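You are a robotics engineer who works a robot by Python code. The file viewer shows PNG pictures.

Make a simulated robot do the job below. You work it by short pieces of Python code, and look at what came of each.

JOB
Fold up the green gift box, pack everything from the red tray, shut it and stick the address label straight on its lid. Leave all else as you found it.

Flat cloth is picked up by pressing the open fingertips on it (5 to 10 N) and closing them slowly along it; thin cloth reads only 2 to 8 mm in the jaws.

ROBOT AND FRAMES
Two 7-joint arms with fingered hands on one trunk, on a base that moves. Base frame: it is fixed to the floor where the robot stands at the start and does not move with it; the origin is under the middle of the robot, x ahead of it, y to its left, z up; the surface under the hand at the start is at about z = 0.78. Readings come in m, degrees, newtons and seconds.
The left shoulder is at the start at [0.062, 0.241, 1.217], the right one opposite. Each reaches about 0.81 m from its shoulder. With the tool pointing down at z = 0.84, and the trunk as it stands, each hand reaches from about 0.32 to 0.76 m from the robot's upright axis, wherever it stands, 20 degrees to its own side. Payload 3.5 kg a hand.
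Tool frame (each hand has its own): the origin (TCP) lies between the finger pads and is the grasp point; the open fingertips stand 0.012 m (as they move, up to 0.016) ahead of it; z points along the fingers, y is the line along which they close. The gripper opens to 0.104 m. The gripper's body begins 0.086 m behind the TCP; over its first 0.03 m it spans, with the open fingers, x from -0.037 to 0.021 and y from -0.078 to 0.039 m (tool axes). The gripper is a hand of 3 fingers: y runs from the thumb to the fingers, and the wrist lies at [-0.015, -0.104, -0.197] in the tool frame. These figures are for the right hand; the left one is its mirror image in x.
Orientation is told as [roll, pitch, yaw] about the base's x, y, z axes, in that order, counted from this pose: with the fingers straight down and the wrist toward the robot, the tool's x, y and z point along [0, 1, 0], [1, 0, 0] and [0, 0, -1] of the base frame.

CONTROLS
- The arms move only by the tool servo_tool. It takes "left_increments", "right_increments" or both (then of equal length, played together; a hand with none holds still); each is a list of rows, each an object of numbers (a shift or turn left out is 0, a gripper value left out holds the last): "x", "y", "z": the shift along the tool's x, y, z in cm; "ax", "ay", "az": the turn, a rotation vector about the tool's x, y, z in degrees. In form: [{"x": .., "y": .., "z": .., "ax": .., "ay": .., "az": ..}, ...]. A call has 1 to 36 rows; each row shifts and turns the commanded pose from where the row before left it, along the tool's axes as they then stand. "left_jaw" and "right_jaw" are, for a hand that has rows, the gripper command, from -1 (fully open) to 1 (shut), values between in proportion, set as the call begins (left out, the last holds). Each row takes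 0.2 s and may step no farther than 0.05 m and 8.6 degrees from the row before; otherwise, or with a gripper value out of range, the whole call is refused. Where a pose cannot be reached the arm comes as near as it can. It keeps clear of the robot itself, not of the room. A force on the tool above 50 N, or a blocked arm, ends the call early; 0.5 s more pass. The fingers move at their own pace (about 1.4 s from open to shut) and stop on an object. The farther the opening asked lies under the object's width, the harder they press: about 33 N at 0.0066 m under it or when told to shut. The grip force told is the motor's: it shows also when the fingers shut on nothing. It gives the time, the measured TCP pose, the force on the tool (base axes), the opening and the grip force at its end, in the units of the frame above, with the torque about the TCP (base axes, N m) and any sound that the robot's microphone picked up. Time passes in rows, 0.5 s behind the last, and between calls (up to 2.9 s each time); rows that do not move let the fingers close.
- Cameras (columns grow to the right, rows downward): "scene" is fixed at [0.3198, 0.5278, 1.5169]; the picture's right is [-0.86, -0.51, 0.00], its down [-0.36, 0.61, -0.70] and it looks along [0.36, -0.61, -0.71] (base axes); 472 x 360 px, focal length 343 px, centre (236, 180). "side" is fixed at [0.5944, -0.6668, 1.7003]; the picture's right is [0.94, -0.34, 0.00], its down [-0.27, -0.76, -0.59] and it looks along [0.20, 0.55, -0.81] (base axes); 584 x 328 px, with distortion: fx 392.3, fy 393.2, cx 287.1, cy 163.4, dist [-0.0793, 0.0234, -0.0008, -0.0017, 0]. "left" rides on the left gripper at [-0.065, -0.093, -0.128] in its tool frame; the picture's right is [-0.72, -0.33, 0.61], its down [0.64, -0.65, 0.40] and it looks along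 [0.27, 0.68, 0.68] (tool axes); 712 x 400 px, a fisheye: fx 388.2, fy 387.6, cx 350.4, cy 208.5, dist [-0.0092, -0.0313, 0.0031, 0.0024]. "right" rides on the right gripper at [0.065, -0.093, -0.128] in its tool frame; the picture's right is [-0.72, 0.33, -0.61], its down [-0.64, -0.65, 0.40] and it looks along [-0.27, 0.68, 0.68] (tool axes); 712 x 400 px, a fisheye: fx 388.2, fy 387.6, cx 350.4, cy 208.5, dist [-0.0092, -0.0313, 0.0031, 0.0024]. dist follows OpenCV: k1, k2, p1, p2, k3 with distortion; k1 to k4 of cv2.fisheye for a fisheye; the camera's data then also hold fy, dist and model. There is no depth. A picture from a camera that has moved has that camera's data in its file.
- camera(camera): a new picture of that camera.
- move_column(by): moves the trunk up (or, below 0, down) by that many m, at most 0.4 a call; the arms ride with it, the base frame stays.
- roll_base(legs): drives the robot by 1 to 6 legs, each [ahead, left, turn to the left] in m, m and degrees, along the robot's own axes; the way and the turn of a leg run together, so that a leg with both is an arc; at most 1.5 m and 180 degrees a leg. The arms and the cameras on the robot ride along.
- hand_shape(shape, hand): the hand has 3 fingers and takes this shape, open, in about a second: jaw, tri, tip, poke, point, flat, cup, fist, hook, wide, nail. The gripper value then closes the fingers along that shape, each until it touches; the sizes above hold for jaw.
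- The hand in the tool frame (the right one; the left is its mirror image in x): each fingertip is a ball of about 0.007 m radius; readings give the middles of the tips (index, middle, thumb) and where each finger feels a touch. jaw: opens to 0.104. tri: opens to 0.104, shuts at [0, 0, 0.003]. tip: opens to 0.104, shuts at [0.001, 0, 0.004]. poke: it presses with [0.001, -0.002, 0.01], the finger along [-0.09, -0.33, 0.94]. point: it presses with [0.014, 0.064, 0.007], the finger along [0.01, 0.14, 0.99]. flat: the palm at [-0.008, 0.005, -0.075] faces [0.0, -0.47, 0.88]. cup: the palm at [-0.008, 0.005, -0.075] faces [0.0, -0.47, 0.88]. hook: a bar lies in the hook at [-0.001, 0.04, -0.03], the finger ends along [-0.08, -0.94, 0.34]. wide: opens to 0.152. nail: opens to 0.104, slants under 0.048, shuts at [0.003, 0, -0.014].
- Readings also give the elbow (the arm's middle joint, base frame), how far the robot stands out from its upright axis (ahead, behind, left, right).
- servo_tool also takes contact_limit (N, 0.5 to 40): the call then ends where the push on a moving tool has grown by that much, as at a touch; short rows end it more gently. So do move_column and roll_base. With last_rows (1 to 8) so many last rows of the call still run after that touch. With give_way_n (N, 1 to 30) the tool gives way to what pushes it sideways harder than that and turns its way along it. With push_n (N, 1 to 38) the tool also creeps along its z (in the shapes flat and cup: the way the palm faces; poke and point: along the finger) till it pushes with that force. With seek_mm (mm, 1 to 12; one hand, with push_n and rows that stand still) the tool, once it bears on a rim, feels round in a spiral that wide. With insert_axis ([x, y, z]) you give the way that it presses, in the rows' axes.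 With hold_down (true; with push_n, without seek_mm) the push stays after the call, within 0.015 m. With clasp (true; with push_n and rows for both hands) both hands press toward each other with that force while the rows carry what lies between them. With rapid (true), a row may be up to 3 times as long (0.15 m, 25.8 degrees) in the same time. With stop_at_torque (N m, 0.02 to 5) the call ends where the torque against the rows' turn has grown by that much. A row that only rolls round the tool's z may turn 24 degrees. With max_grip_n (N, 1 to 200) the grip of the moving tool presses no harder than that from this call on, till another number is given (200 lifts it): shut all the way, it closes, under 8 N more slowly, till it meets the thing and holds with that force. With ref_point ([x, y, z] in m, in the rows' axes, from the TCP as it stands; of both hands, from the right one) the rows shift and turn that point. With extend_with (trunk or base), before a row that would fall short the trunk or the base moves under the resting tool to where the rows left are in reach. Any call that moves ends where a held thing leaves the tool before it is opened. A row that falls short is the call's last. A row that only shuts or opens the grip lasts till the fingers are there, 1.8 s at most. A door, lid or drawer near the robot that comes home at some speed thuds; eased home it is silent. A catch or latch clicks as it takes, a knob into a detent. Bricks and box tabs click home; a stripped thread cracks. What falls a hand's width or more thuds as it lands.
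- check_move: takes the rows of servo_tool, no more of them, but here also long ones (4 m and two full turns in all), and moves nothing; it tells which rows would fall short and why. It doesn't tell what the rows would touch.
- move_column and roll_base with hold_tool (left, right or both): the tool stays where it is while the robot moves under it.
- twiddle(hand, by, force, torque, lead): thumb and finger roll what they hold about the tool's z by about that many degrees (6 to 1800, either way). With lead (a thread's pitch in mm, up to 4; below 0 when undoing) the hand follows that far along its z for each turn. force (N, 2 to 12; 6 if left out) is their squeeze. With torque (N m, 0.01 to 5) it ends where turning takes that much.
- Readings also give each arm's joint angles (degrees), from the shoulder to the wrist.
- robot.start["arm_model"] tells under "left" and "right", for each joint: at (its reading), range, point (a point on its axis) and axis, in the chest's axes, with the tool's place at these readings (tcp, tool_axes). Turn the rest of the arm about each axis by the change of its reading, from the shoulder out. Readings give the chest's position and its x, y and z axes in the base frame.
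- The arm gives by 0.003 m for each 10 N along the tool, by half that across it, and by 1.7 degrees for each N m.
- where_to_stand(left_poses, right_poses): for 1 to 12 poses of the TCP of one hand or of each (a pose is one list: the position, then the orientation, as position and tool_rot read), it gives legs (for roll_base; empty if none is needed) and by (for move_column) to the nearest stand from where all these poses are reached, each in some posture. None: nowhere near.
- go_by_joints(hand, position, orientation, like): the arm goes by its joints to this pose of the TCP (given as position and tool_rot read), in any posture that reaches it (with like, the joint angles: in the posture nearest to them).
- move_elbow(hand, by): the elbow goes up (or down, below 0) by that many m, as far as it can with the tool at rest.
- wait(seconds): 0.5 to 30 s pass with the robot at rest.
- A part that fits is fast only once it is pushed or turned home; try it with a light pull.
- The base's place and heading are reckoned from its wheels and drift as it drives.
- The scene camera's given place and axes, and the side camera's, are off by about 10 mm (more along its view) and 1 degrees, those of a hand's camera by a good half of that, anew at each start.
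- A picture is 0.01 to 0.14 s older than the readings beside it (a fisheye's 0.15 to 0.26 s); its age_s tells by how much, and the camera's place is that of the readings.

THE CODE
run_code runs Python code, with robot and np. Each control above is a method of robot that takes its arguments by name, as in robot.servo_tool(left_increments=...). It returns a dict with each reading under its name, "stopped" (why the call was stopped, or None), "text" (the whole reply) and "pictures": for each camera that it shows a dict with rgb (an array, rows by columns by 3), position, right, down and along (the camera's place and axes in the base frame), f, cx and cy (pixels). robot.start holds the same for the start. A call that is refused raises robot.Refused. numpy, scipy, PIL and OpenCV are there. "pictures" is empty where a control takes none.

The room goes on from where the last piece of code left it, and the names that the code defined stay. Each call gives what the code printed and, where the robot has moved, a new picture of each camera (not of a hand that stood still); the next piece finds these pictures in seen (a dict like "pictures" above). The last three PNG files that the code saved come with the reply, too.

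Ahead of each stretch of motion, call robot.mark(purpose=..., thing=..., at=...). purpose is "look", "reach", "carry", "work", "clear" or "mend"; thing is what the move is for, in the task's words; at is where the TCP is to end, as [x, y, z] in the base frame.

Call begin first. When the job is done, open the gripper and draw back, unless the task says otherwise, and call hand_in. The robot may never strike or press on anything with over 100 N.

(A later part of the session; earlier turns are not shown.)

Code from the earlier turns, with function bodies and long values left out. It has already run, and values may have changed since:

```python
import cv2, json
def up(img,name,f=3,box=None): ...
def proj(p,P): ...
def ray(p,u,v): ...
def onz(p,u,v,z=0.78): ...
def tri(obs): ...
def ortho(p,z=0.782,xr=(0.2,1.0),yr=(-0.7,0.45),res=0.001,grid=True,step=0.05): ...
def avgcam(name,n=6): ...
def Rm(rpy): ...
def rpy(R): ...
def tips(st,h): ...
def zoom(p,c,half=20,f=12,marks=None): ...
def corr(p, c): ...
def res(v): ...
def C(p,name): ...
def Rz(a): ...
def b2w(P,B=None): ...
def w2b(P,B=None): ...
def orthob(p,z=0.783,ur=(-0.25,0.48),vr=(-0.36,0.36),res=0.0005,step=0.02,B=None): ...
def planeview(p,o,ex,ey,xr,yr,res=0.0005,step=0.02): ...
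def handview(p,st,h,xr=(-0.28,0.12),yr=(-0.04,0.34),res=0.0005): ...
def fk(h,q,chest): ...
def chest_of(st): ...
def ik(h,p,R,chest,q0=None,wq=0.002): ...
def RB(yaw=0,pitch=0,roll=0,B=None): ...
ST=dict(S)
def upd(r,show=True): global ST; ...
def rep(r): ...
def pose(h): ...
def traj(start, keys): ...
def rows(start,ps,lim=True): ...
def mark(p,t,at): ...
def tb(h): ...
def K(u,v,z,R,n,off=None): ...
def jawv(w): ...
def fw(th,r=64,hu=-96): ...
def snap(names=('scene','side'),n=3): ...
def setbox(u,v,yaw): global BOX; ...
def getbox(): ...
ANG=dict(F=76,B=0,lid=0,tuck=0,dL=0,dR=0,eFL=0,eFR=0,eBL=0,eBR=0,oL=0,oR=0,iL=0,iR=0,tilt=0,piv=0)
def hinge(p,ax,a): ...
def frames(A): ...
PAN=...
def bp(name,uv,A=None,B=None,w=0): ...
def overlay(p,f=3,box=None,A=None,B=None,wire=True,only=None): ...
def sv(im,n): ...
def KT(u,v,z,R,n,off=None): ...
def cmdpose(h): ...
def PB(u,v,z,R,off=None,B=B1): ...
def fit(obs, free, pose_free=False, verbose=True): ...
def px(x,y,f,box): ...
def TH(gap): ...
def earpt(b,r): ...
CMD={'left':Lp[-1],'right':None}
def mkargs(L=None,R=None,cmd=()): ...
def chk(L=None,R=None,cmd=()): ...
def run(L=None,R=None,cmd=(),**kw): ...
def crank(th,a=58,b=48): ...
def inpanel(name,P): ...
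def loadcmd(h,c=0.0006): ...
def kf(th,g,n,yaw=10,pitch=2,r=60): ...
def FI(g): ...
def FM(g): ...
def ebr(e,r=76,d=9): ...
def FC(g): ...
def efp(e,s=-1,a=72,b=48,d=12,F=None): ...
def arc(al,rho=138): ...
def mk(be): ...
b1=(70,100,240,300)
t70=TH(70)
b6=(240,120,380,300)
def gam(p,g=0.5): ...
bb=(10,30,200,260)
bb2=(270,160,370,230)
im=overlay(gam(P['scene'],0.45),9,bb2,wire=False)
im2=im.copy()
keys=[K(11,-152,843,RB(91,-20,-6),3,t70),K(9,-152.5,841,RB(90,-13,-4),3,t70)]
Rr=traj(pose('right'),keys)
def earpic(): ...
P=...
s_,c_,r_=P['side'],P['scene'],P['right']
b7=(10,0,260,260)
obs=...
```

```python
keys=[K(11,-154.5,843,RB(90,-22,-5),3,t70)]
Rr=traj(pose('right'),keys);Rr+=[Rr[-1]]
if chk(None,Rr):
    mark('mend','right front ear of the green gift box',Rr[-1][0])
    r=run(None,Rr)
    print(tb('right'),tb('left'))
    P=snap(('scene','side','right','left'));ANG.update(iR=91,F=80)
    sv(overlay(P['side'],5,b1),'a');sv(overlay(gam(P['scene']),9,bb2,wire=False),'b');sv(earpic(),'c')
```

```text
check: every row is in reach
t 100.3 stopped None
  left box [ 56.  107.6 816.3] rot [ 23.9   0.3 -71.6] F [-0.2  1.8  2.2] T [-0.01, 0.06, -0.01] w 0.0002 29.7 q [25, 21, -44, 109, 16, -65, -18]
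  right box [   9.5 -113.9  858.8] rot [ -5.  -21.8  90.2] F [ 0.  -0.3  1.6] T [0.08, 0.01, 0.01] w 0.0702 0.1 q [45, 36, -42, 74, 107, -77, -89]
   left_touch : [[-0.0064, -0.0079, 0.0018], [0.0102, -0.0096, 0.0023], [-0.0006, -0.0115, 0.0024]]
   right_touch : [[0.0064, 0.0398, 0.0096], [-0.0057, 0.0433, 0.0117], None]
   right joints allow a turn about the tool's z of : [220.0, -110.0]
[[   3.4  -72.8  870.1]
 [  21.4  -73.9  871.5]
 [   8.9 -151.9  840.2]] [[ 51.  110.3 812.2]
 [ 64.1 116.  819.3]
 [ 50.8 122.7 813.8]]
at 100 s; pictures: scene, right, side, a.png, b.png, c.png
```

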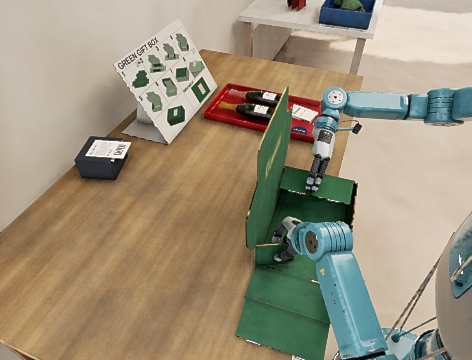

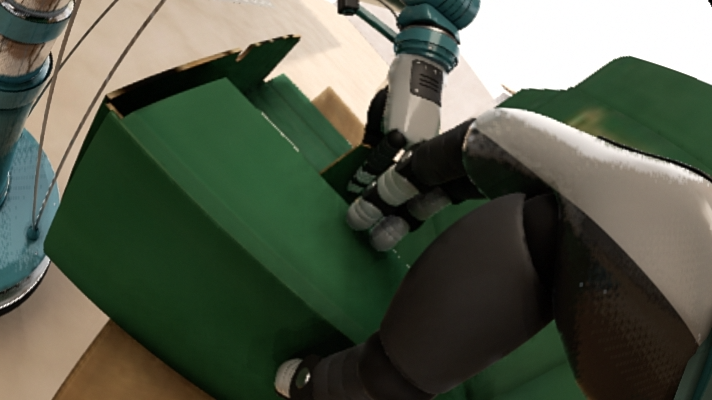

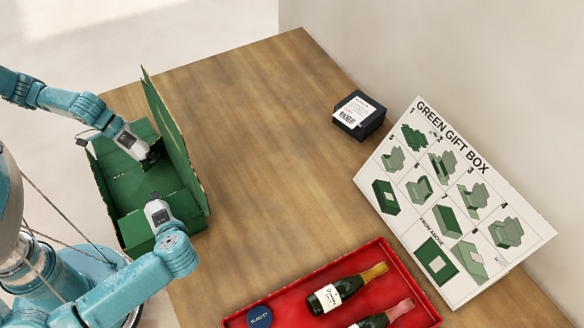

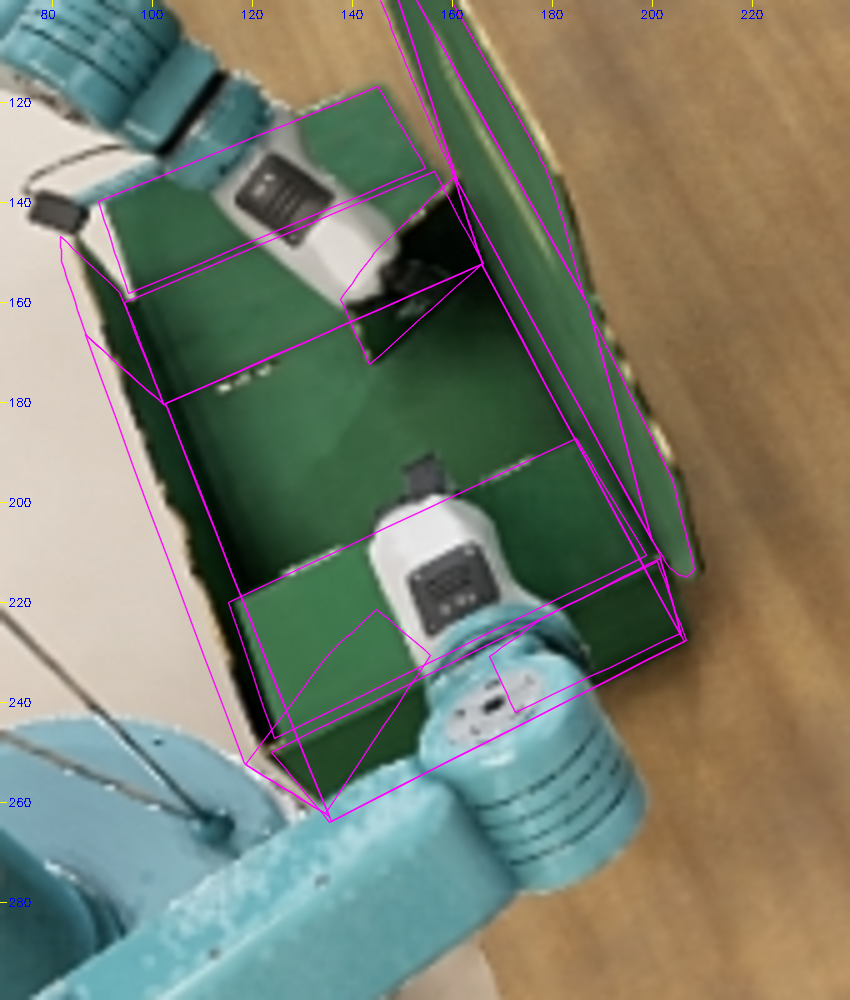

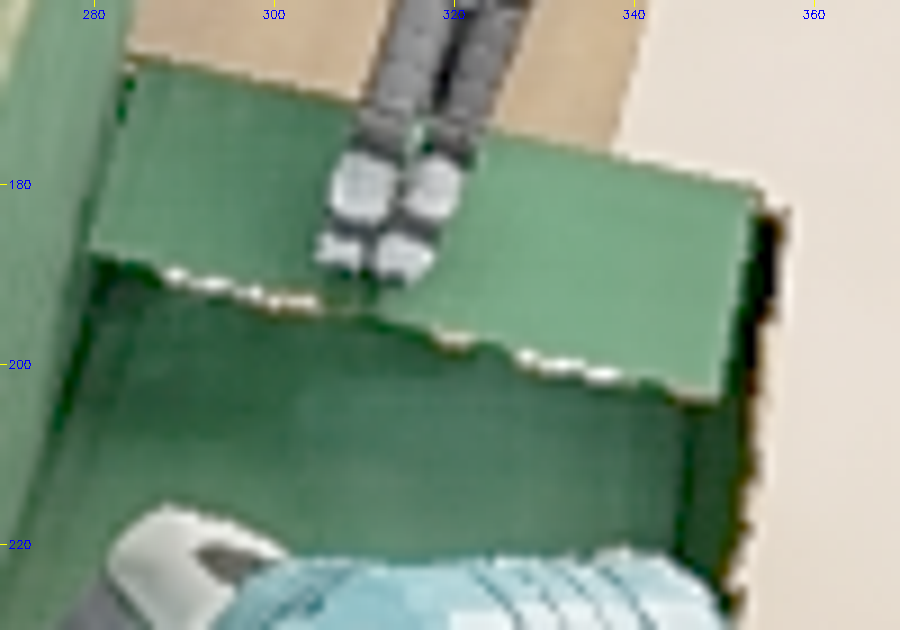

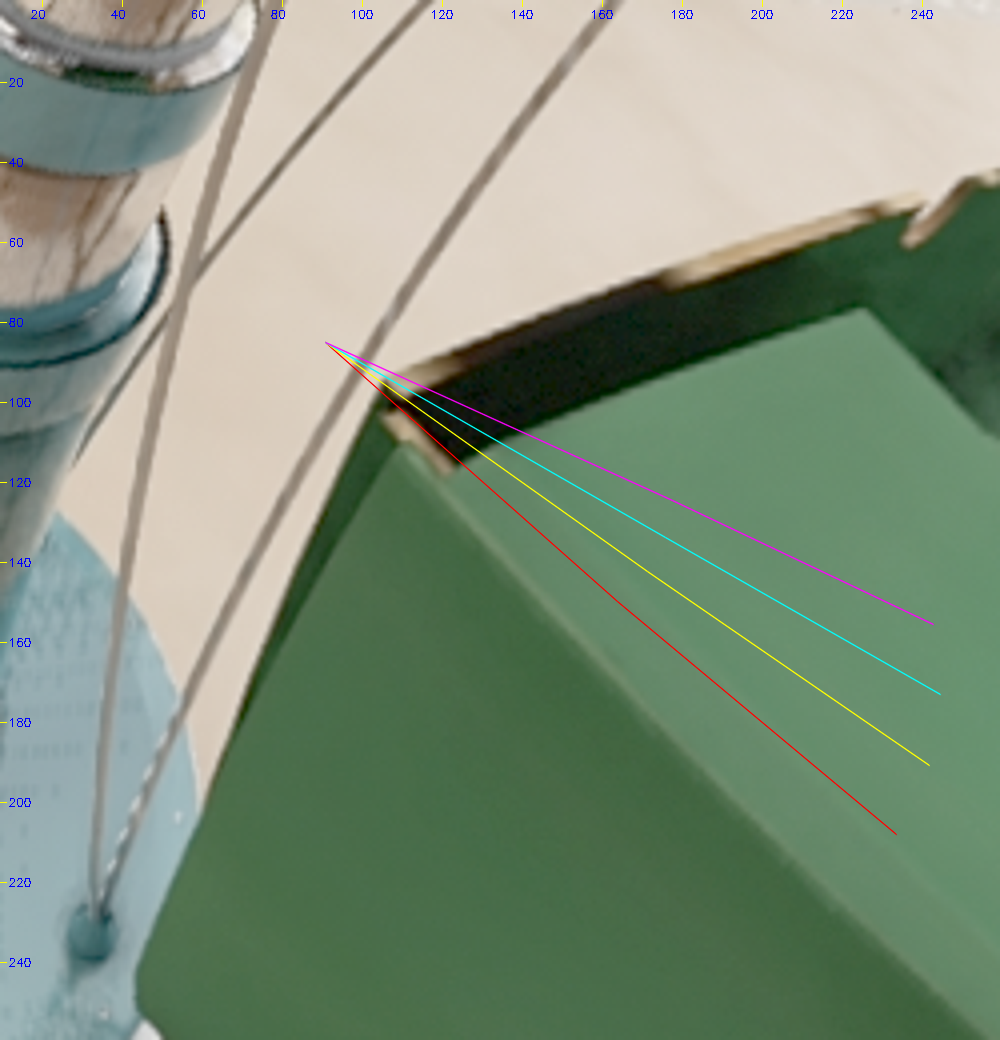

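```python
setbox(-94,-6,3.1);ANG.update(F=85,eFR=89)
Rr=traj(pose('right'),[K(6,-154,840,RB(90,-6,-3),4,t70)])
R2=traj(Rr[-1],[K(4,-126,836,RB(90,-3,-2),2),K(2,-140.5,828,RB(90,0,0),3)]);R2+=[R2[-1]]*2
print([(w2b(p)*1000).round(0).tolist() for p,R in Rr+R2])
if chk(None,Rr+R2):
    mark('work','right inner wall of the green gift box',R2[-1][0])
    r=run(None,Rr);print(tb('right'))
    if r['stopped'] is None and abs(ST['right_contact_force'][2])<9:
        r=run(None,R2,cmd=['right'],right_jaw=1,max_grip_n=20);print(r['text'])
    print(tb('right'),tb('left'))
    P=snap(('scene','side','right','left'));ANG.update(iR=178,F=88)
    sv(overlay(P['side'],5,b1),'a');sv(overlay(gam(P['scene']),9,bb2,wire=False),'b');sv(overlay(gam(P['left']),1.5,wire=False),'c')
```

```text
[[7.0, -113.0, 857.0], [6.0, -113.0, 853.0], [6.0, -113.0, 849.0], [6.0, -113.0, 847.0], [5.0, -119.0, 842.0], [4.0, -126.0, 836.0], [3.0, -132.0, 832.0], [2.0, -138.0, 829.0], [2.0, -141.0, 828.0], [2.0, -141.0, 828.0], [2.0, -141.0, 828.0]]
check: every row is in reach
t 101.6 stopped None
  left box [ 53.4 108.9 816.3] rot [ 23.9   0.3 -71.6] F [-0.5  0.8  2.7] T [-0.01, 0.07, 0.03] w 0.0002 30.0 q [25, 21, -44, 109, 16, -65, -18]
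  right box [   6.9 -114.2  847.7] rot [-2.9 -5.9 89.6] F [ 1.  -0.5  1.6] T [0.1, -0.01, 0.0] w 0.0695 0.0 q [50, 37, -51, 82, 94, -74, -75]
   left_touch : [[-0.0062, -0.0081, 0.0021], [0.0098, -0.0088, 0.0021], [0.0004, -0.0109, 0.0028]]
   right_touch : [None, [-0.0063, 0.0425, 0.0121], None]
   right joints allow a turn about the tool's z of : [170.0, -120.0]
[[   1.   -71.5  847.5]
 [  19.1  -72.3  848.5]
 [   5.8 -155.8  840.2]]
t 103.5 stopped None
  left box [ 53.  108.5 816.1] rot [ 23.9   0.3 -71.6] F [-1.1 -1.1  2. ] T [0.02, 0.05, -0.04] w 0.0002 30.1 q [25, 21, -44, 109, 16, -65, -18]
  right box [   2.3 -141.8  828.5] rot [ 0.2  0.  89.8] F [0.3 1.8 1.3] T [0.05, 0.03, -0.02] w 0.0569 0.1 q [52, 37, -53, 78, 91, -77, -75]
   left_mean force : [-1.6, -1.25, 1.93]
   left_touch : [[-0.0048, -0.0091, 0.0011], [0.0111, -0.0083, 0.0015], [-0.0001, -0.0111, 0.002]]
   right_mean force : [0.89, 2.19, 1.39]
   right_touch : [[0.0058, 0.0386, 0.0063], [-0.0102, 0.0378, 0.0078], None]
   right joints allow a turn about the tool's z of : [180.0, -120.0]
t: 103.5
left_position: [0.4714, 0.0737, 0.8161]
left_tool_rot: [23.9, 0.3, -60.2]
left_contact_force: [-0.9, -1.3, 2.0]
left_mean force: [-1.6, -1.25, 1.93]
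left_wrist_torque: [0.02, 0.05, -0.04]
left_grip_width: 0.0002
left_gripper_force: 30.1
left_shape: jaw
left_fingertips: [[-0.0047, -0.0046, 0.0013], [0.011, -0.0042, 0.0027], [0.0004, -0.0164, 0.0019]]
left_touch: [[-0.0048, -0.0091, 0.0011], [0.0111, -0.0083, 0.0015], [-0.0001, -0.0111, 0.002]]
left_joint angles: [25.0, 20.9, -43.7, 109.0, 15.8, -65.4, -18.1]
left_elbow: [0.1708, 0.3312, 0.9508]
right_position: [0.4714, -0.1817, 0.8285]
right_tool_rot: [0.2, 0.0, 101.3]
right_contact_force: [-0.1, 1.8, 1.3]
right_mean force: [0.89, 2.19, 1.39]
right_wrist_torque: [0.05, 0.03, -0.02]
right_grip_width: 0.0569
right_gripper_force: 0.1
right_shape: jaw
right_fingertips: [[0.0054, 0.0429, 0.0039], [-0.0095, 0.0435, 0.0041], [0.0017, -0.0274, 0.0027]]
right_touch: [[0.0058, 0.0386, 0.0063], [-0.0102, 0.0378, 0.0078], -]
right_joint angles: [52.1, 36.6, -53.4, 78.2, 90.8, -77.2, -75.3]
right_elbow: [0.2592, -0.4025, 1.0531]
right joints allow a turn about the tool's z of: [180.0, -120.0]
trunk travel left (down, up): [-0.314, 0.441]
robot x, y, heading: [0.0017, 0.0023, 0.1]
stands out: [0.557, 0.24, 0.4, 0.479]
chest position: [0.0416, 0.0008, 1.2198]
chest axes: [[0.9932, 0.0, -0.1164], [0.0, 1.0, -0.0001], [0.1164, 0.0001, 0.9932]]
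[[-3.000e+00 -9.890e+01  8.246e+02]
 [ 1.190e+01 -9.830e+01  8.244e+02]
 [ 5.000e-01 -1.692e+02  8.258e+02]] [[ 48.  111.7 813. ]
 [ 62.3 116.  818.1]
 [ 48.9 124.5 814.6]]
at 104 s; pictures: scene, right, side, a.png, b.png, c.png
```

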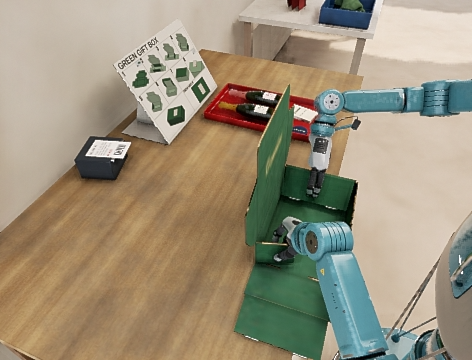

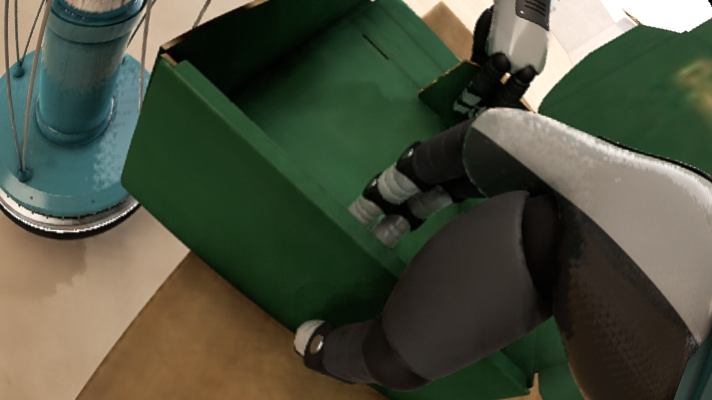

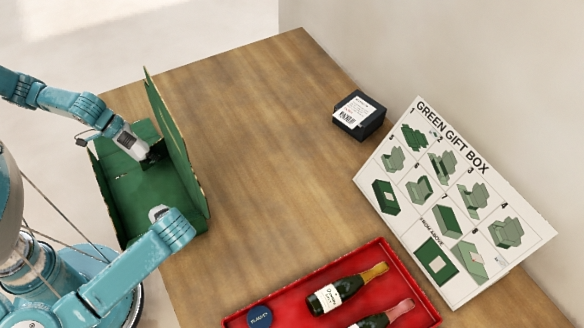

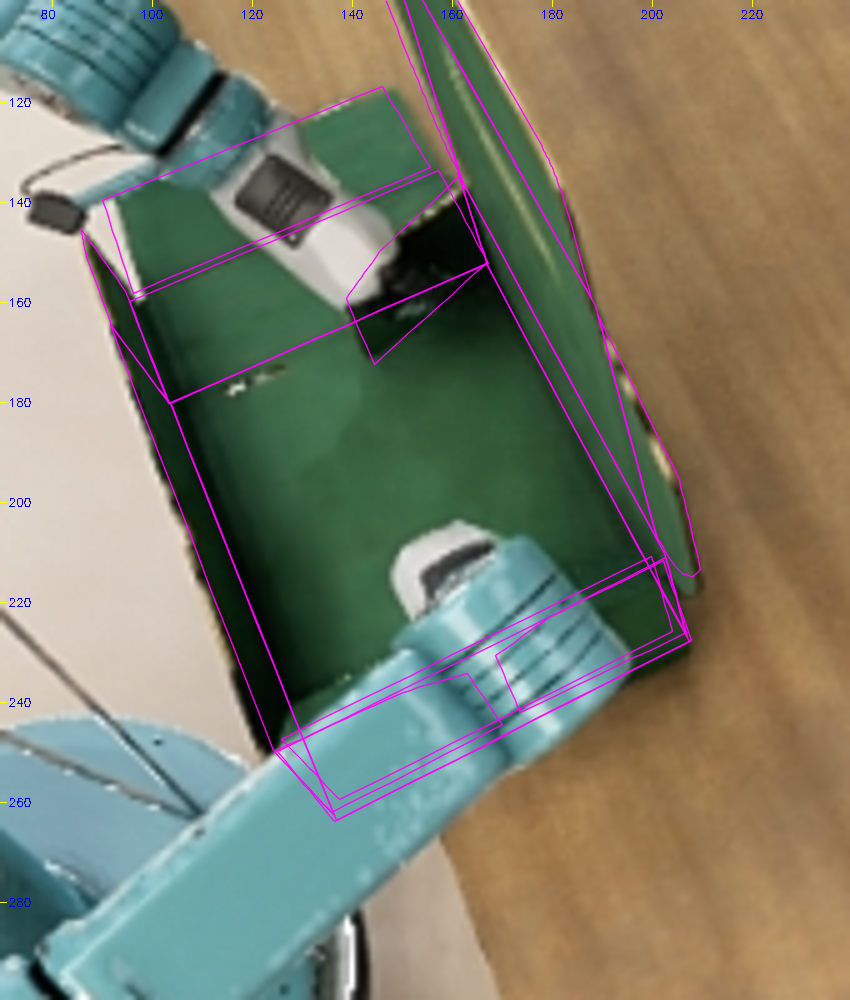

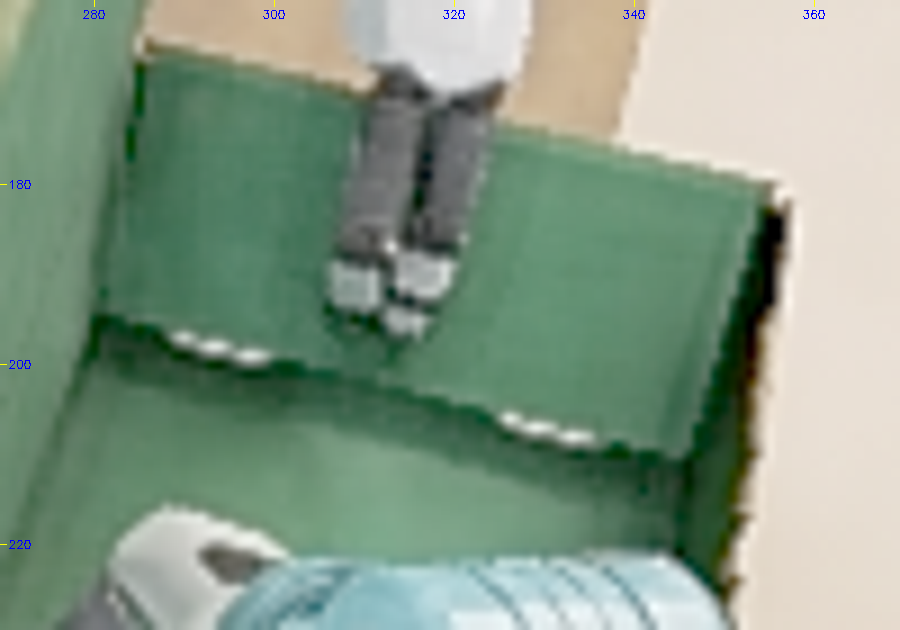

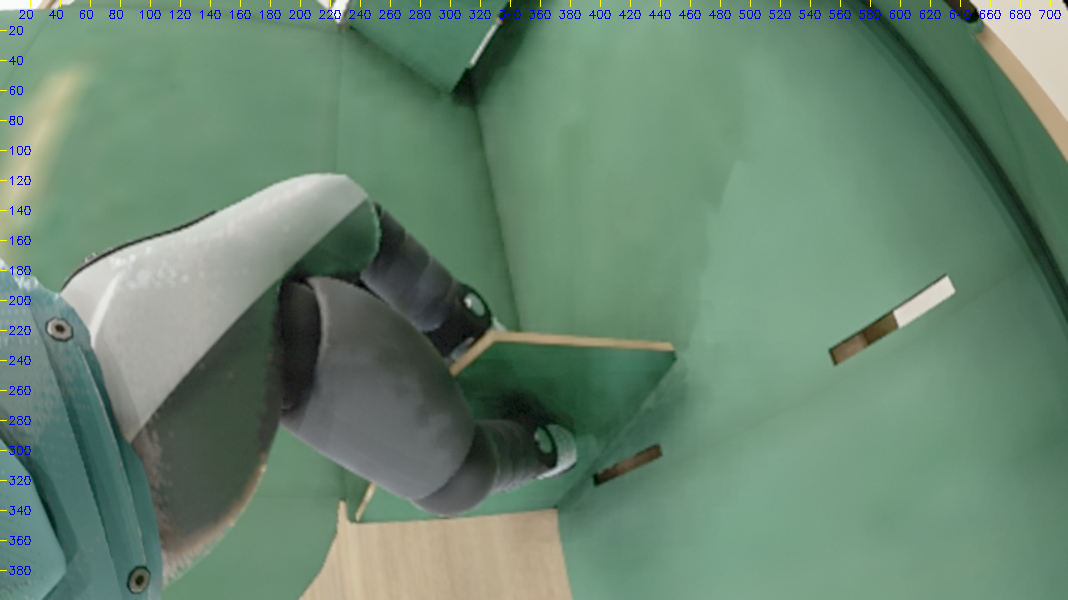

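```python
r=upd(robot.wait(seconds=1.0));print(tb('right'))
print([l for l in r['text'].split('\n') if 'sound' in l.lower() or 'hear' in l.lower() or 'grip' in l])
```

```text
t 106.3 stopped None
  left box [ 53.5 108.6 816.5] rot [ 24.    0.3 -71.6] F [-0.7 -1.2  3.5] T [0.02, 0.07, -0.04] w 0.0002 29.9 q [25, 21, -44, 109, 16, -65, -18]
  right box [   2.3 -142.   828.1] rot [ 0.2  0.  89.8] F [-0.1  1.7  0. ] T [0.02, 0.02, -0.01] w 0.0473 5.0 q [52, 37, -53, 78, 91, -77, -75]
   left_mean force : [-1.21, -1.0, 2.95]
   left_touch : [[-0.0051, -0.0091, 0.0015], [0.0113, -0.0082, 0.0021], [0.0004, -0.011, 0.0024]]
   right_mean force : [0.49, 1.7, 0.44]
   right_touch : [[0.0052, 0.0358, 0.0067], [-0.0118, 0.037, 0.008], [-0.0001, -0.0096, 0.0019]]
[[  -3.1 -101.3  824.2]
 [  13.7 -101.2  823.6]
 [   2.3 -157.5  826.1]]
['left_grip_width: 0.0002', 'left_gripper_force: 29.9', 'right_grip_width: 0.0473', 'right_gripper_force: 5.0']
at 106 s; pictures: scene, right, side
```

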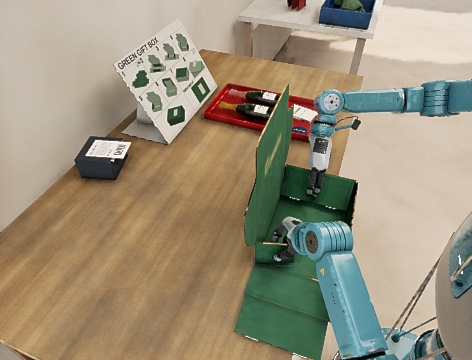

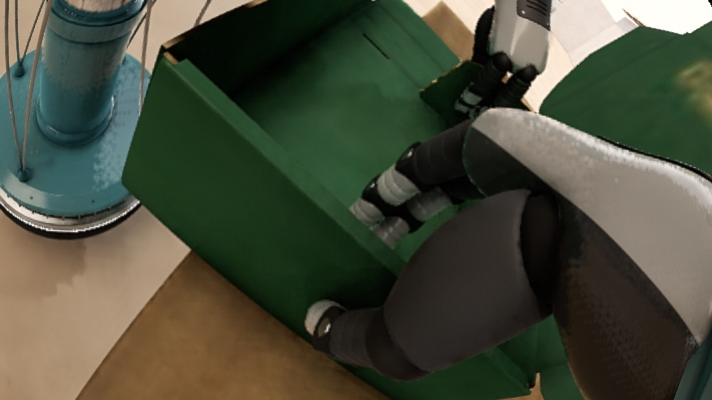

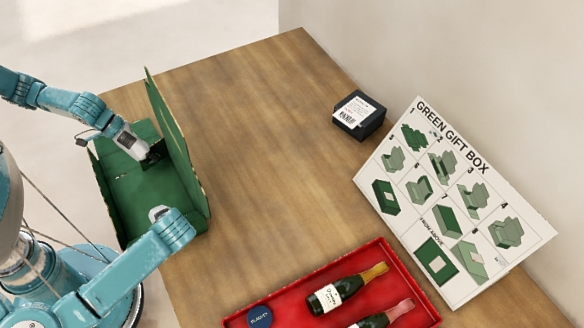

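```python
r=upd(robot.wait(seconds=2.0));print(tb('right'))
print([l for l in r['text'].split('\n') if ':' not in l or 'sound' in l.lower() or 'grip' in l])
```

```text
t 108.3 stopped None
  left box [ 53.6 108.7 816.5] rot [ 24.    0.4 -71.8] F [-1.  -1.6  3.4] T [0.03, 0.09, -0.03] w 0.0002 30.6 q [25, 21, -44, 109, 16, -65, -18]
  right box [   2.3 -141.8  828.3] rot [ 0.1  0.  89.8] F [ 0.3  1.8 -0.9] T [0.02, 0.01, 0.0] w 0.0463 5.3 q [52, 37, -53, 78, 91, -77, -75]
   left_mean force : [-1.3, -1.03, 3.07]
   left_touch : [[-0.0059, -0.0088, 0.0013], [0.0111, -0.0078, 0.0024], [-0.0004, -0.0125, 0.0022]]
   right_mean force : [-0.08, 1.24, 0.08]
   right_touch : [[0.0066, 0.0365, 0.0067], [-0.0106, 0.0361, 0.0082], [0.0003, -0.0088, 0.0017]]
[[  -3.6 -101.5  823.5]
 [  13.7 -101.   823.8]
 [   2.4 -157.3  826.3]]
['left_grip_width: 0.0002', 'left_gripper_force: 30.6', 'right_grip_width: 0.0463', 'right_gripper_force: 5.3']
at 108 s; pictures: scene, side
```

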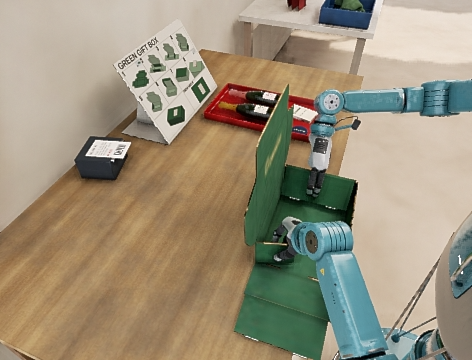

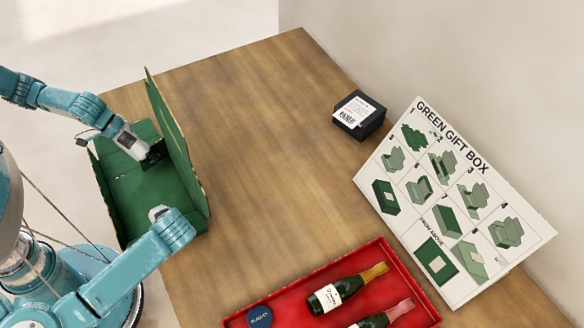

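```python
def snd(r):
    t=[l for l in r['text'].split('\n') if not any(l.startswith(k) for k in ('t:','left','right','trunk','robot x','stands','chest'))]
    print('other:',t)
Rr=traj(pose('right'),[K(2,-142.5,826,RB(90,-2,0),3)]);Rr+=[Rr[-1]]*2
mark('work','right inner wall of the green gift box',Rr[-1][0])
r=run(None,Rr,right_jaw=jawv(8),max_grip_n=200);snd(r);print(tb('right'))
```

```text
t 109.8 stopped None
  left box [ 53.7 108.7 816.5] rot [ 24.    0.4 -71.8] F [-1.6 -0.6  3.5] T [0.02, 0.08, -0.04] w 0.0002 29.9 q [25, 21, -44, 109, 16, -65, -18]
  right box [   2.2 -142.2  826.3] rot [ 0.1 -1.5 89.8] F [-0.8  0.6  2.3] T [0.04, 0.04, -0.02] w 0.0446 7.2 q [52, 36, -53, 77, 92, -77, -77]
   left_mean force : [-1.19, -0.95, 2.84]
   left_touch : [[-0.0049, -0.0086, 0.0014], [0.0111, -0.0081, 0.0023], [-0.0005, -0.0113, 0.0017]]
   right_mean force : [0.35, 1.09, 1.2]
   right_touch : [[0.0056, 0.0349, 0.0076], [-0.0106, 0.0348, 0.0088], [-0.001, -0.0077, 0.002]]
   right joints allow a turn about the tool's z of : [180.0, -110.0]
other: []
[[  -3.4 -102.9  823.1]
 [  13.8 -102.5  822.8]
 [   2.  -156.6  824.7]]
at 110 s; pictures: scene, side
```

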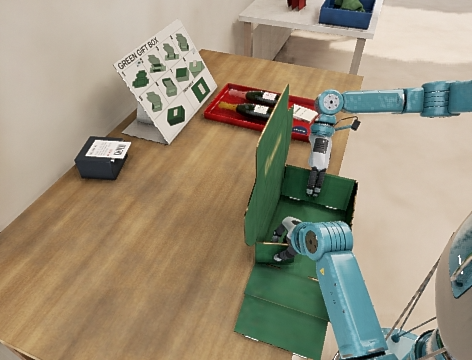

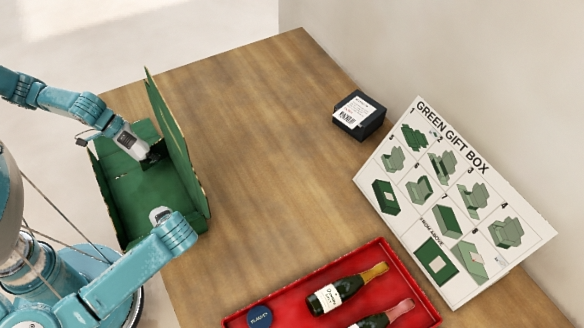

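```python
Rr=traj(pose('right'),[K(2,-143,808,RB(90,-4,0),10)])
mark('work','right inner wall of the green gift box',Rr[-1][0])
r=run(None,Rr,right_jaw=1,max_grip_n=200);snd(r);print(tb('right'))
```

```text
t 112.3 stopped None
  left box [ 54.1 112.  816.5] rot [ 24.1   0.4 -71.4] F [2.1 2.1 2.6] T [0.0, 0.07, 0.04] w 0.0002 30.2 q [25, 21, -44, 109, 16, -65, -18]
  right box [   2.4 -146.2  814.3] rot [-0.2 -4.5 90.1] F [-4.8 -6.7 18.7] T [0.22, 0.06, 0.09] w 0.0298 27.2 q [50, 36, -51, 72, 95, -77, -83]
   left_touch : [[-0.0057, -0.0081, 0.001], [0.0109, -0.0091, 0.0017], [0.0, -0.0114, 0.0016]]
   right_touch : [[0.0059, 0.0248, 0.0043], [-0.0113, 0.0248, 0.004], [0.0012, 0.0005, 0.0009]]
   right joints allow a turn about the tool's z of : [190.0, -110.0]
other: []
[[  -3.4 -117.5  814.3]
 [  13.1 -116.1  813.9]
 [   1.  -150.1  814.4]]
at 112 s; pictures: scene, right, side
```

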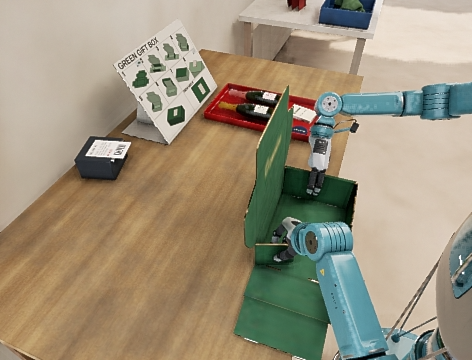

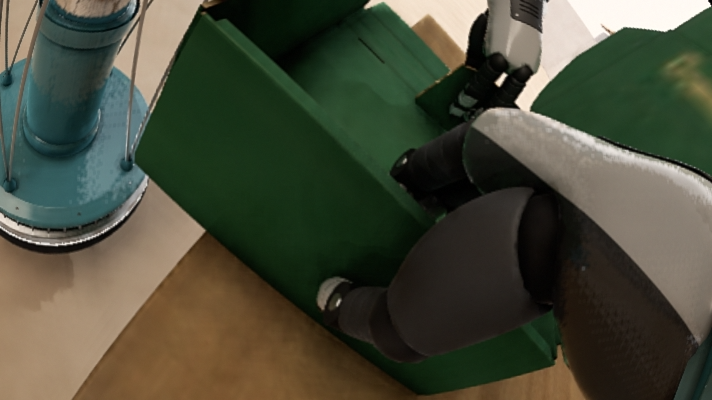

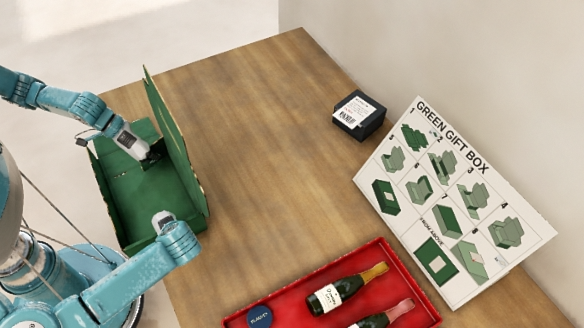

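```python
P=snap(('scene','side','right','left'))
sv(overlay(gam(P['scene']),9,bb2,wire=False),'b');sv(overlay(gam(P['left']),4,(180,0,420,140),wire=False),'c');sv(overlay(gam(P['right']),3,(100,0,460,300),wire=False),'a')
r=upd(robot.wait(seconds=0.5));snd(r);print(tb('right'))
```

```text
t 112.8 stopped None
  left box [ 54.1 112.  816.6] rot [ 24.1   0.4 -71.4] F [2.  1.7 2.4] T [0.02, 0.05, -0.04] w 0.0002 30.1 q [25, 21, -44, 109, 16, -65, -18]
  right box [   2.4 -146.3  814.3] rot [-0.2 -4.6 90.2] F [-3.6 -5.7 18.3] T [0.3, 0.07, 0.08] w 0.0298 31.7 q [50, 36, -51, 72, 95, -77, -83]
   left_mean force : [1.39, 1.82, 2.35]
   left_touch : [[-0.0069, -0.0088, 0.001], [0.0116, -0.009, 0.0014], [0.0001, -0.0111, 0.0028]]
   right_mean force : [-2.89, -6.47, 18.52]
   right_touch : [[0.0058, 0.0251, 0.0038], [-0.0111, 0.0252, 0.004], [0.0009, 0.0008, 0.001]]
other: []
[[  -3.4 -117.6  814.4]
 [  13.1 -117.2  813.5]
 [   1.1 -150.2  814.4]]
at 113 s; pictures: scene, side, b.png, c.png, a.png
```

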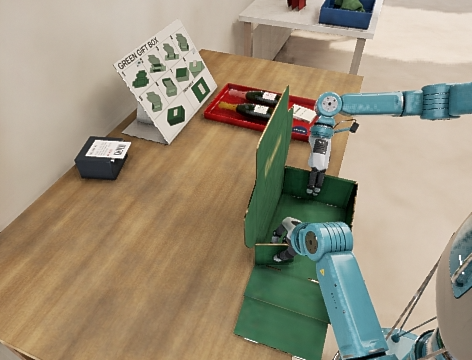

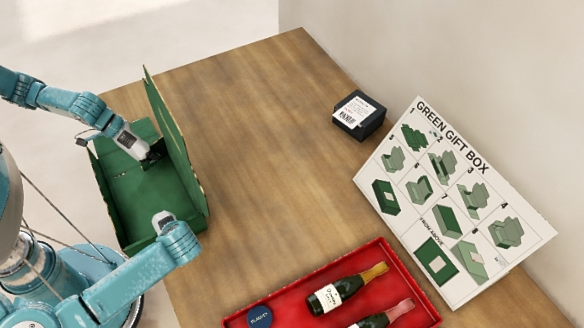

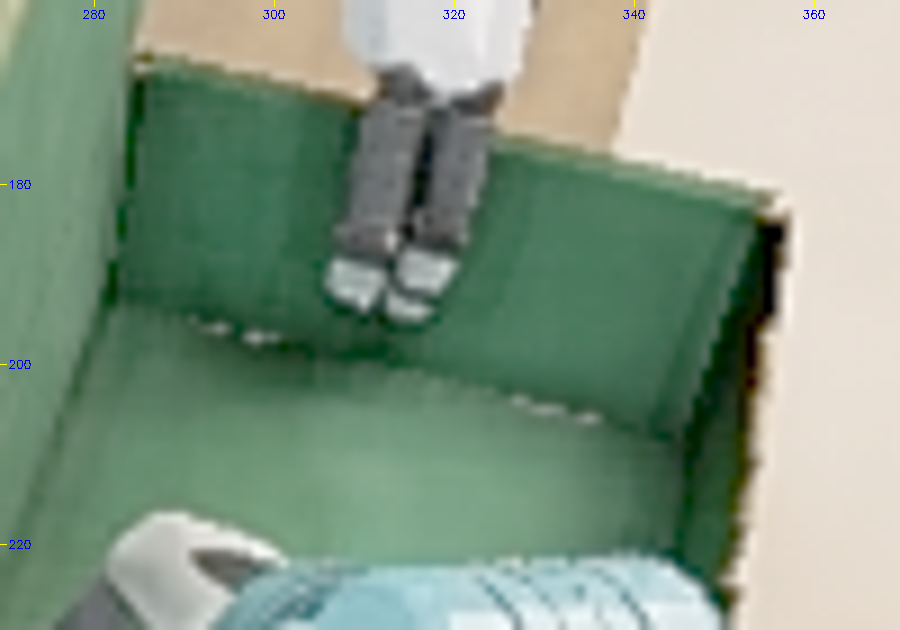

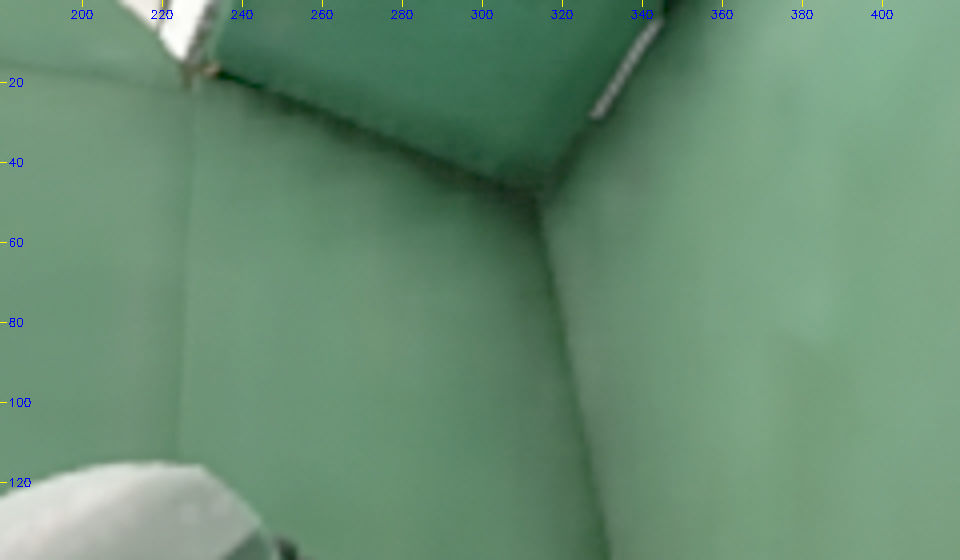

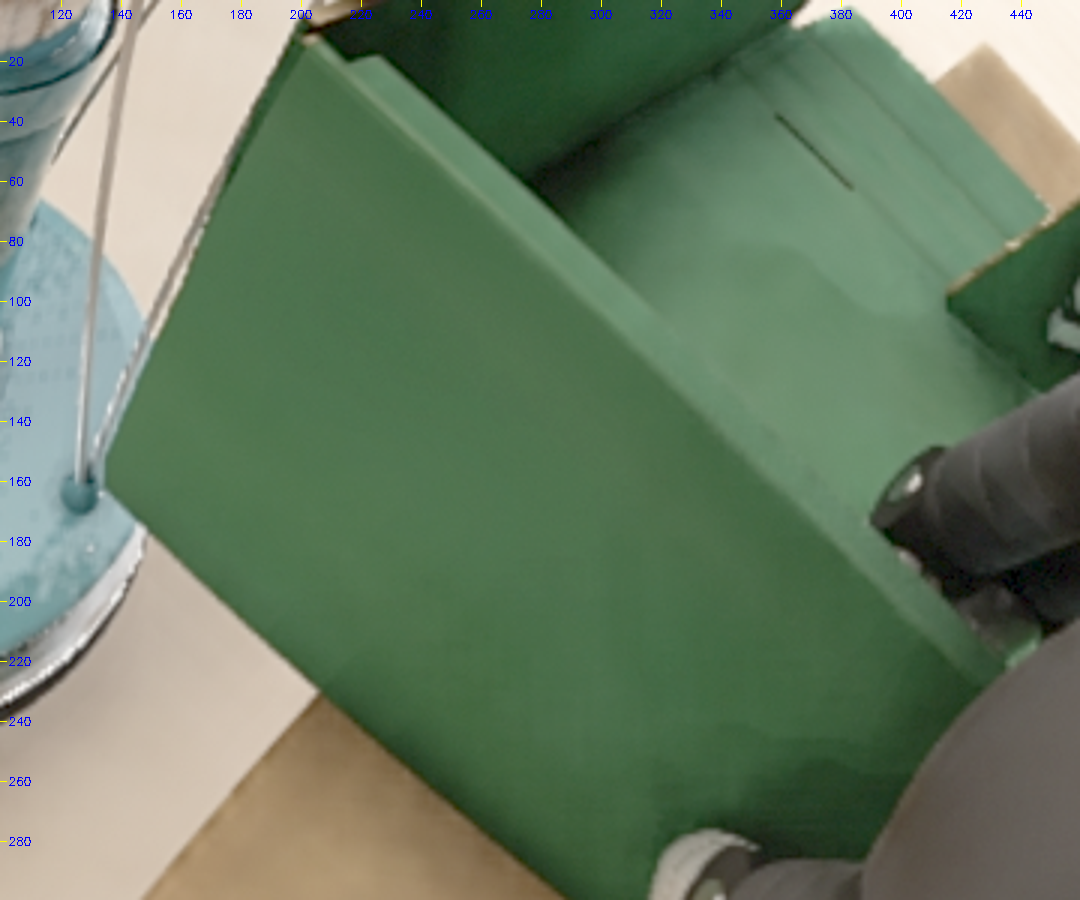

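```python
Rr=traj(CMD['right'],[K(2,-146,817,RB(90,-10,0),4)]);Rr+=[Rr[-1]]*2
mark('work','right inner wall of the green gift box',Rr[-1][0])
r=run(None,Rr,cmd=['right']);snd(r);print(tb('right'))
P=snap(('scene','side','right','left'))
sv(overlay(gam(P['scene']),9,bb2,wire=False),'b');sv(overlay(gam(P['left']),4,(180,0,420,140),wire=False),'c')
```

```text
t 114.5 stopped None
  left box [ 54.6 110.4 818.9] rot [ 24.    0.4 -71.4] F [0.9 3.  2.7] T [0.02, 0.07, 0.07] w 0.0002 29.7 q [25, 21, -44, 109, 16, -66, -18]
  right box [   2.6 -149.7  816.1] rot [  0.1 -10.1  90.2] F [-0.9 -3.9  0.2] T [-0.02, 0.0, -0.05] w 0.0192 33.1 q [49, 35, -49, 68, 100, -79, -88]
   left_mean force : [0.84, 2.49, 3.11]
   left_touch : [[-0.0059, -0.008, 0.0019], [0.0104, -0.01, 0.0007], [-0.0012, -0.0101, 0.0019]]
   right_mean force : [0.08, -3.76, 0.19]
   right_touch : [[0.0059, 0.0181, 0.0021], [-0.0111, 0.0182, 0.0016], [0.0009, 0.0087, -0.0011]]
   right joints allow a turn about the tool's z of : [170.0, -100.0]
other: []
[[  -3.7 -128.   816.6]
 [  14.3 -127.7  818.7]
 [   1.7 -146.8  818.4]]
at 114 s; pictures: scene, right, side, b.png, c.png
```

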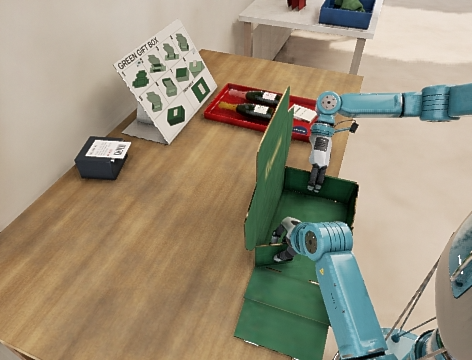

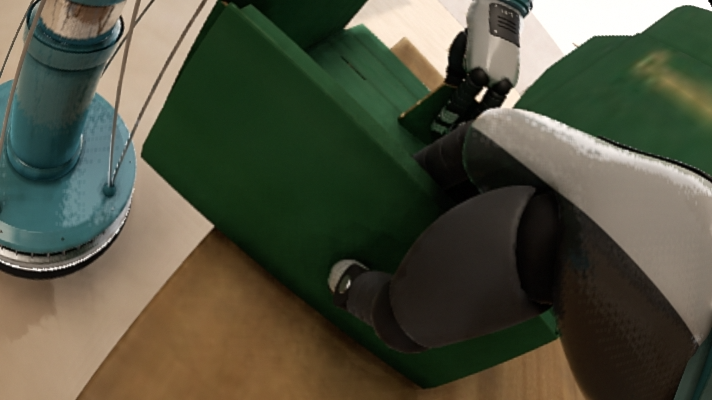

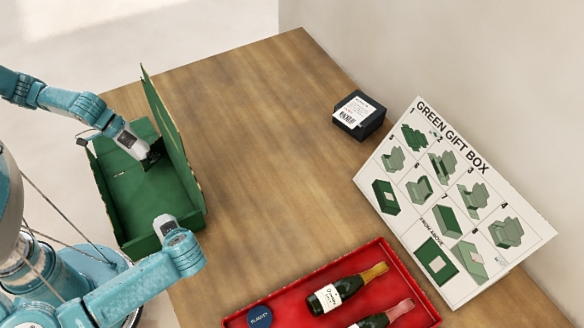

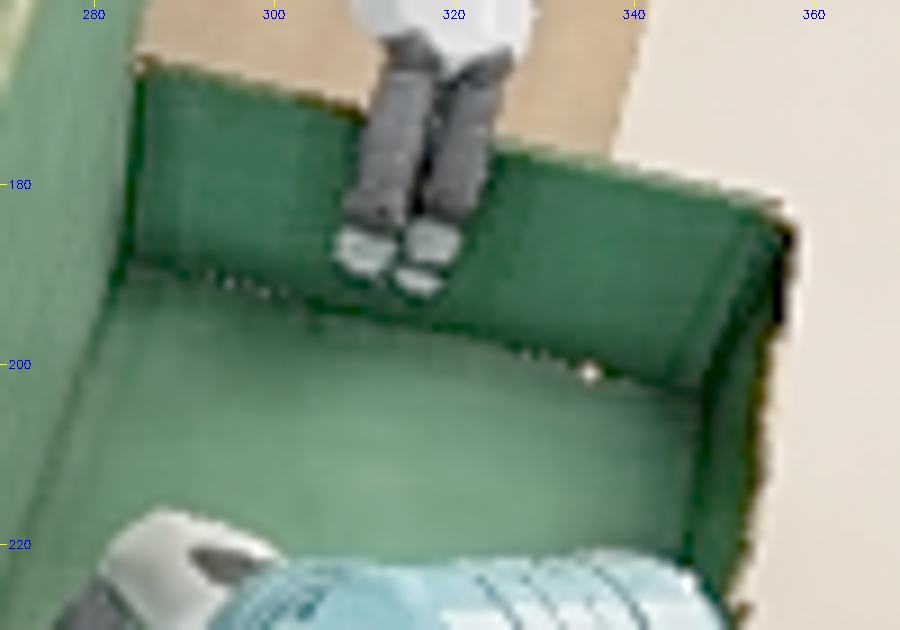

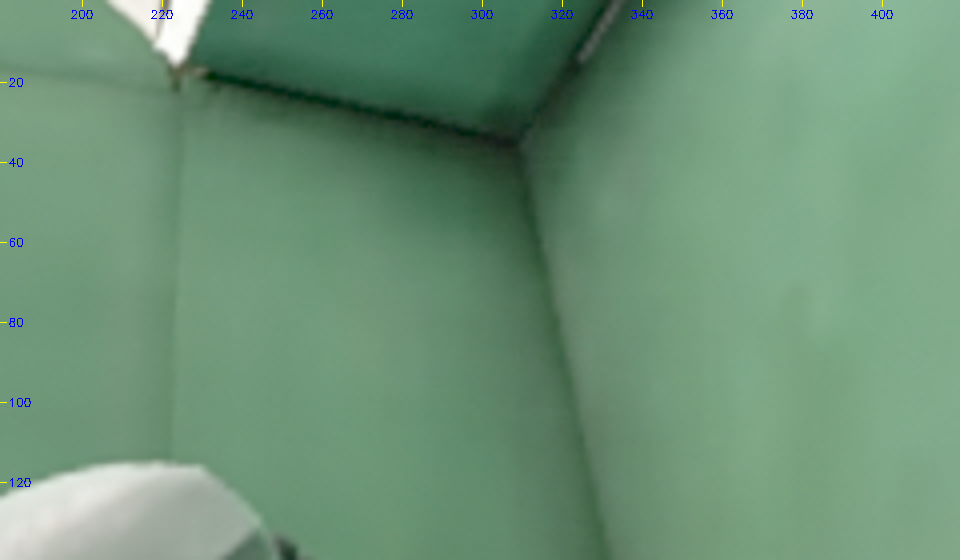

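```python
pc=np.array([0,0.0134,0.001]);p,R=pose('right');c0=w2b(p+R@pc)*1000;print(c0)
Rr=traj(CMD['right'],[K(c0[0],c0[1]+1,c0[2]-8,RB(90,5,0),5,pc)]);Rr+=[Rr[-1]]*2
mark('work','right inner wall of the green gift box',Rr[-1][0])
r=run(None,Rr,cmd=['right']);snd(r);print(tb('right'));print([k for k in r.keys()])
P=snap(('scene','side','right','left'))
sv(overlay(gam(P['scene']),9,bb2,wire=False),'b');sv(overlay(gam(P['left']),4,(180,0,420,140),wire=False),'c')
```

```text
[   2.50555038 -136.33400295  817.46541245]
t 116.1 stopped None
  left box [ 52.9 112.4 817.7] rot [ 24.1   0.4 -71.4] F [1.6 1.9 2.9] T [0.06, 0.07, 0.01] w 0.0002 30.1 q [25, 21, -44, 109, 16, -65, -18]
  right box [   2.7 -149.4  815.9] rot [ 0.   4.1 90.4] F [-4.7 -0.7 11.5] T [0.25, 0.11, 0.07] w 0.0187 32.5 q [52, 36, -55, 78, 87, -77, -75]
   left_mean force : [1.26, 2.3, 2.8]
   left_touch : [[-0.0054, -0.0084, 0.002], [0.0096, -0.009, 0.0009], [0.0001, -0.0113, 0.0019]]
   right_mean force : [-3.95, -0.87, 11.35]
   right_touch : [[0.0049, 0.0175, 0.0033], [-0.0104, 0.0181, 0.0025], [0.0001, 0.0093, -0.0007]]
   right joints allow a turn about the tool's z of : [190.0, -120.0]
   heard : click, click
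other: ['heard: click, click']
[[  -2.6 -127.5  812. ]
 [  13.6 -127.6  813.6]
 [   1.7 -145.7  816.9]]
['stopped', 'text', 't', 'left_position', 'left_tool_rot', 'left_contact_force', 'left_mean force', 'left_wrist_torque', 'left_grip_width', 'left_gripper_force', 'left_shape', 'left_fingertips', 'left_touch', 'left_joint angles', 'left_elbow', 'right_position', 'right_tool_rot', 'right_contact_force', 'right_mean force', 'right_wrist_torque', 'right_grip_width', 'right_gripper_force', 'right_shape', 'right_fingertips', 'right_touch', 'right_joint angles', 'right_elbow', "right joints allow a turn about the tool's z of", 'trunk travel left (down, up)', 'robot x, y, heading', 'stands out', 'chest position', 'chest axes', 'heard', 'pictures']
at 116 s; pictures: scene, right, side, b.png, c.png
```

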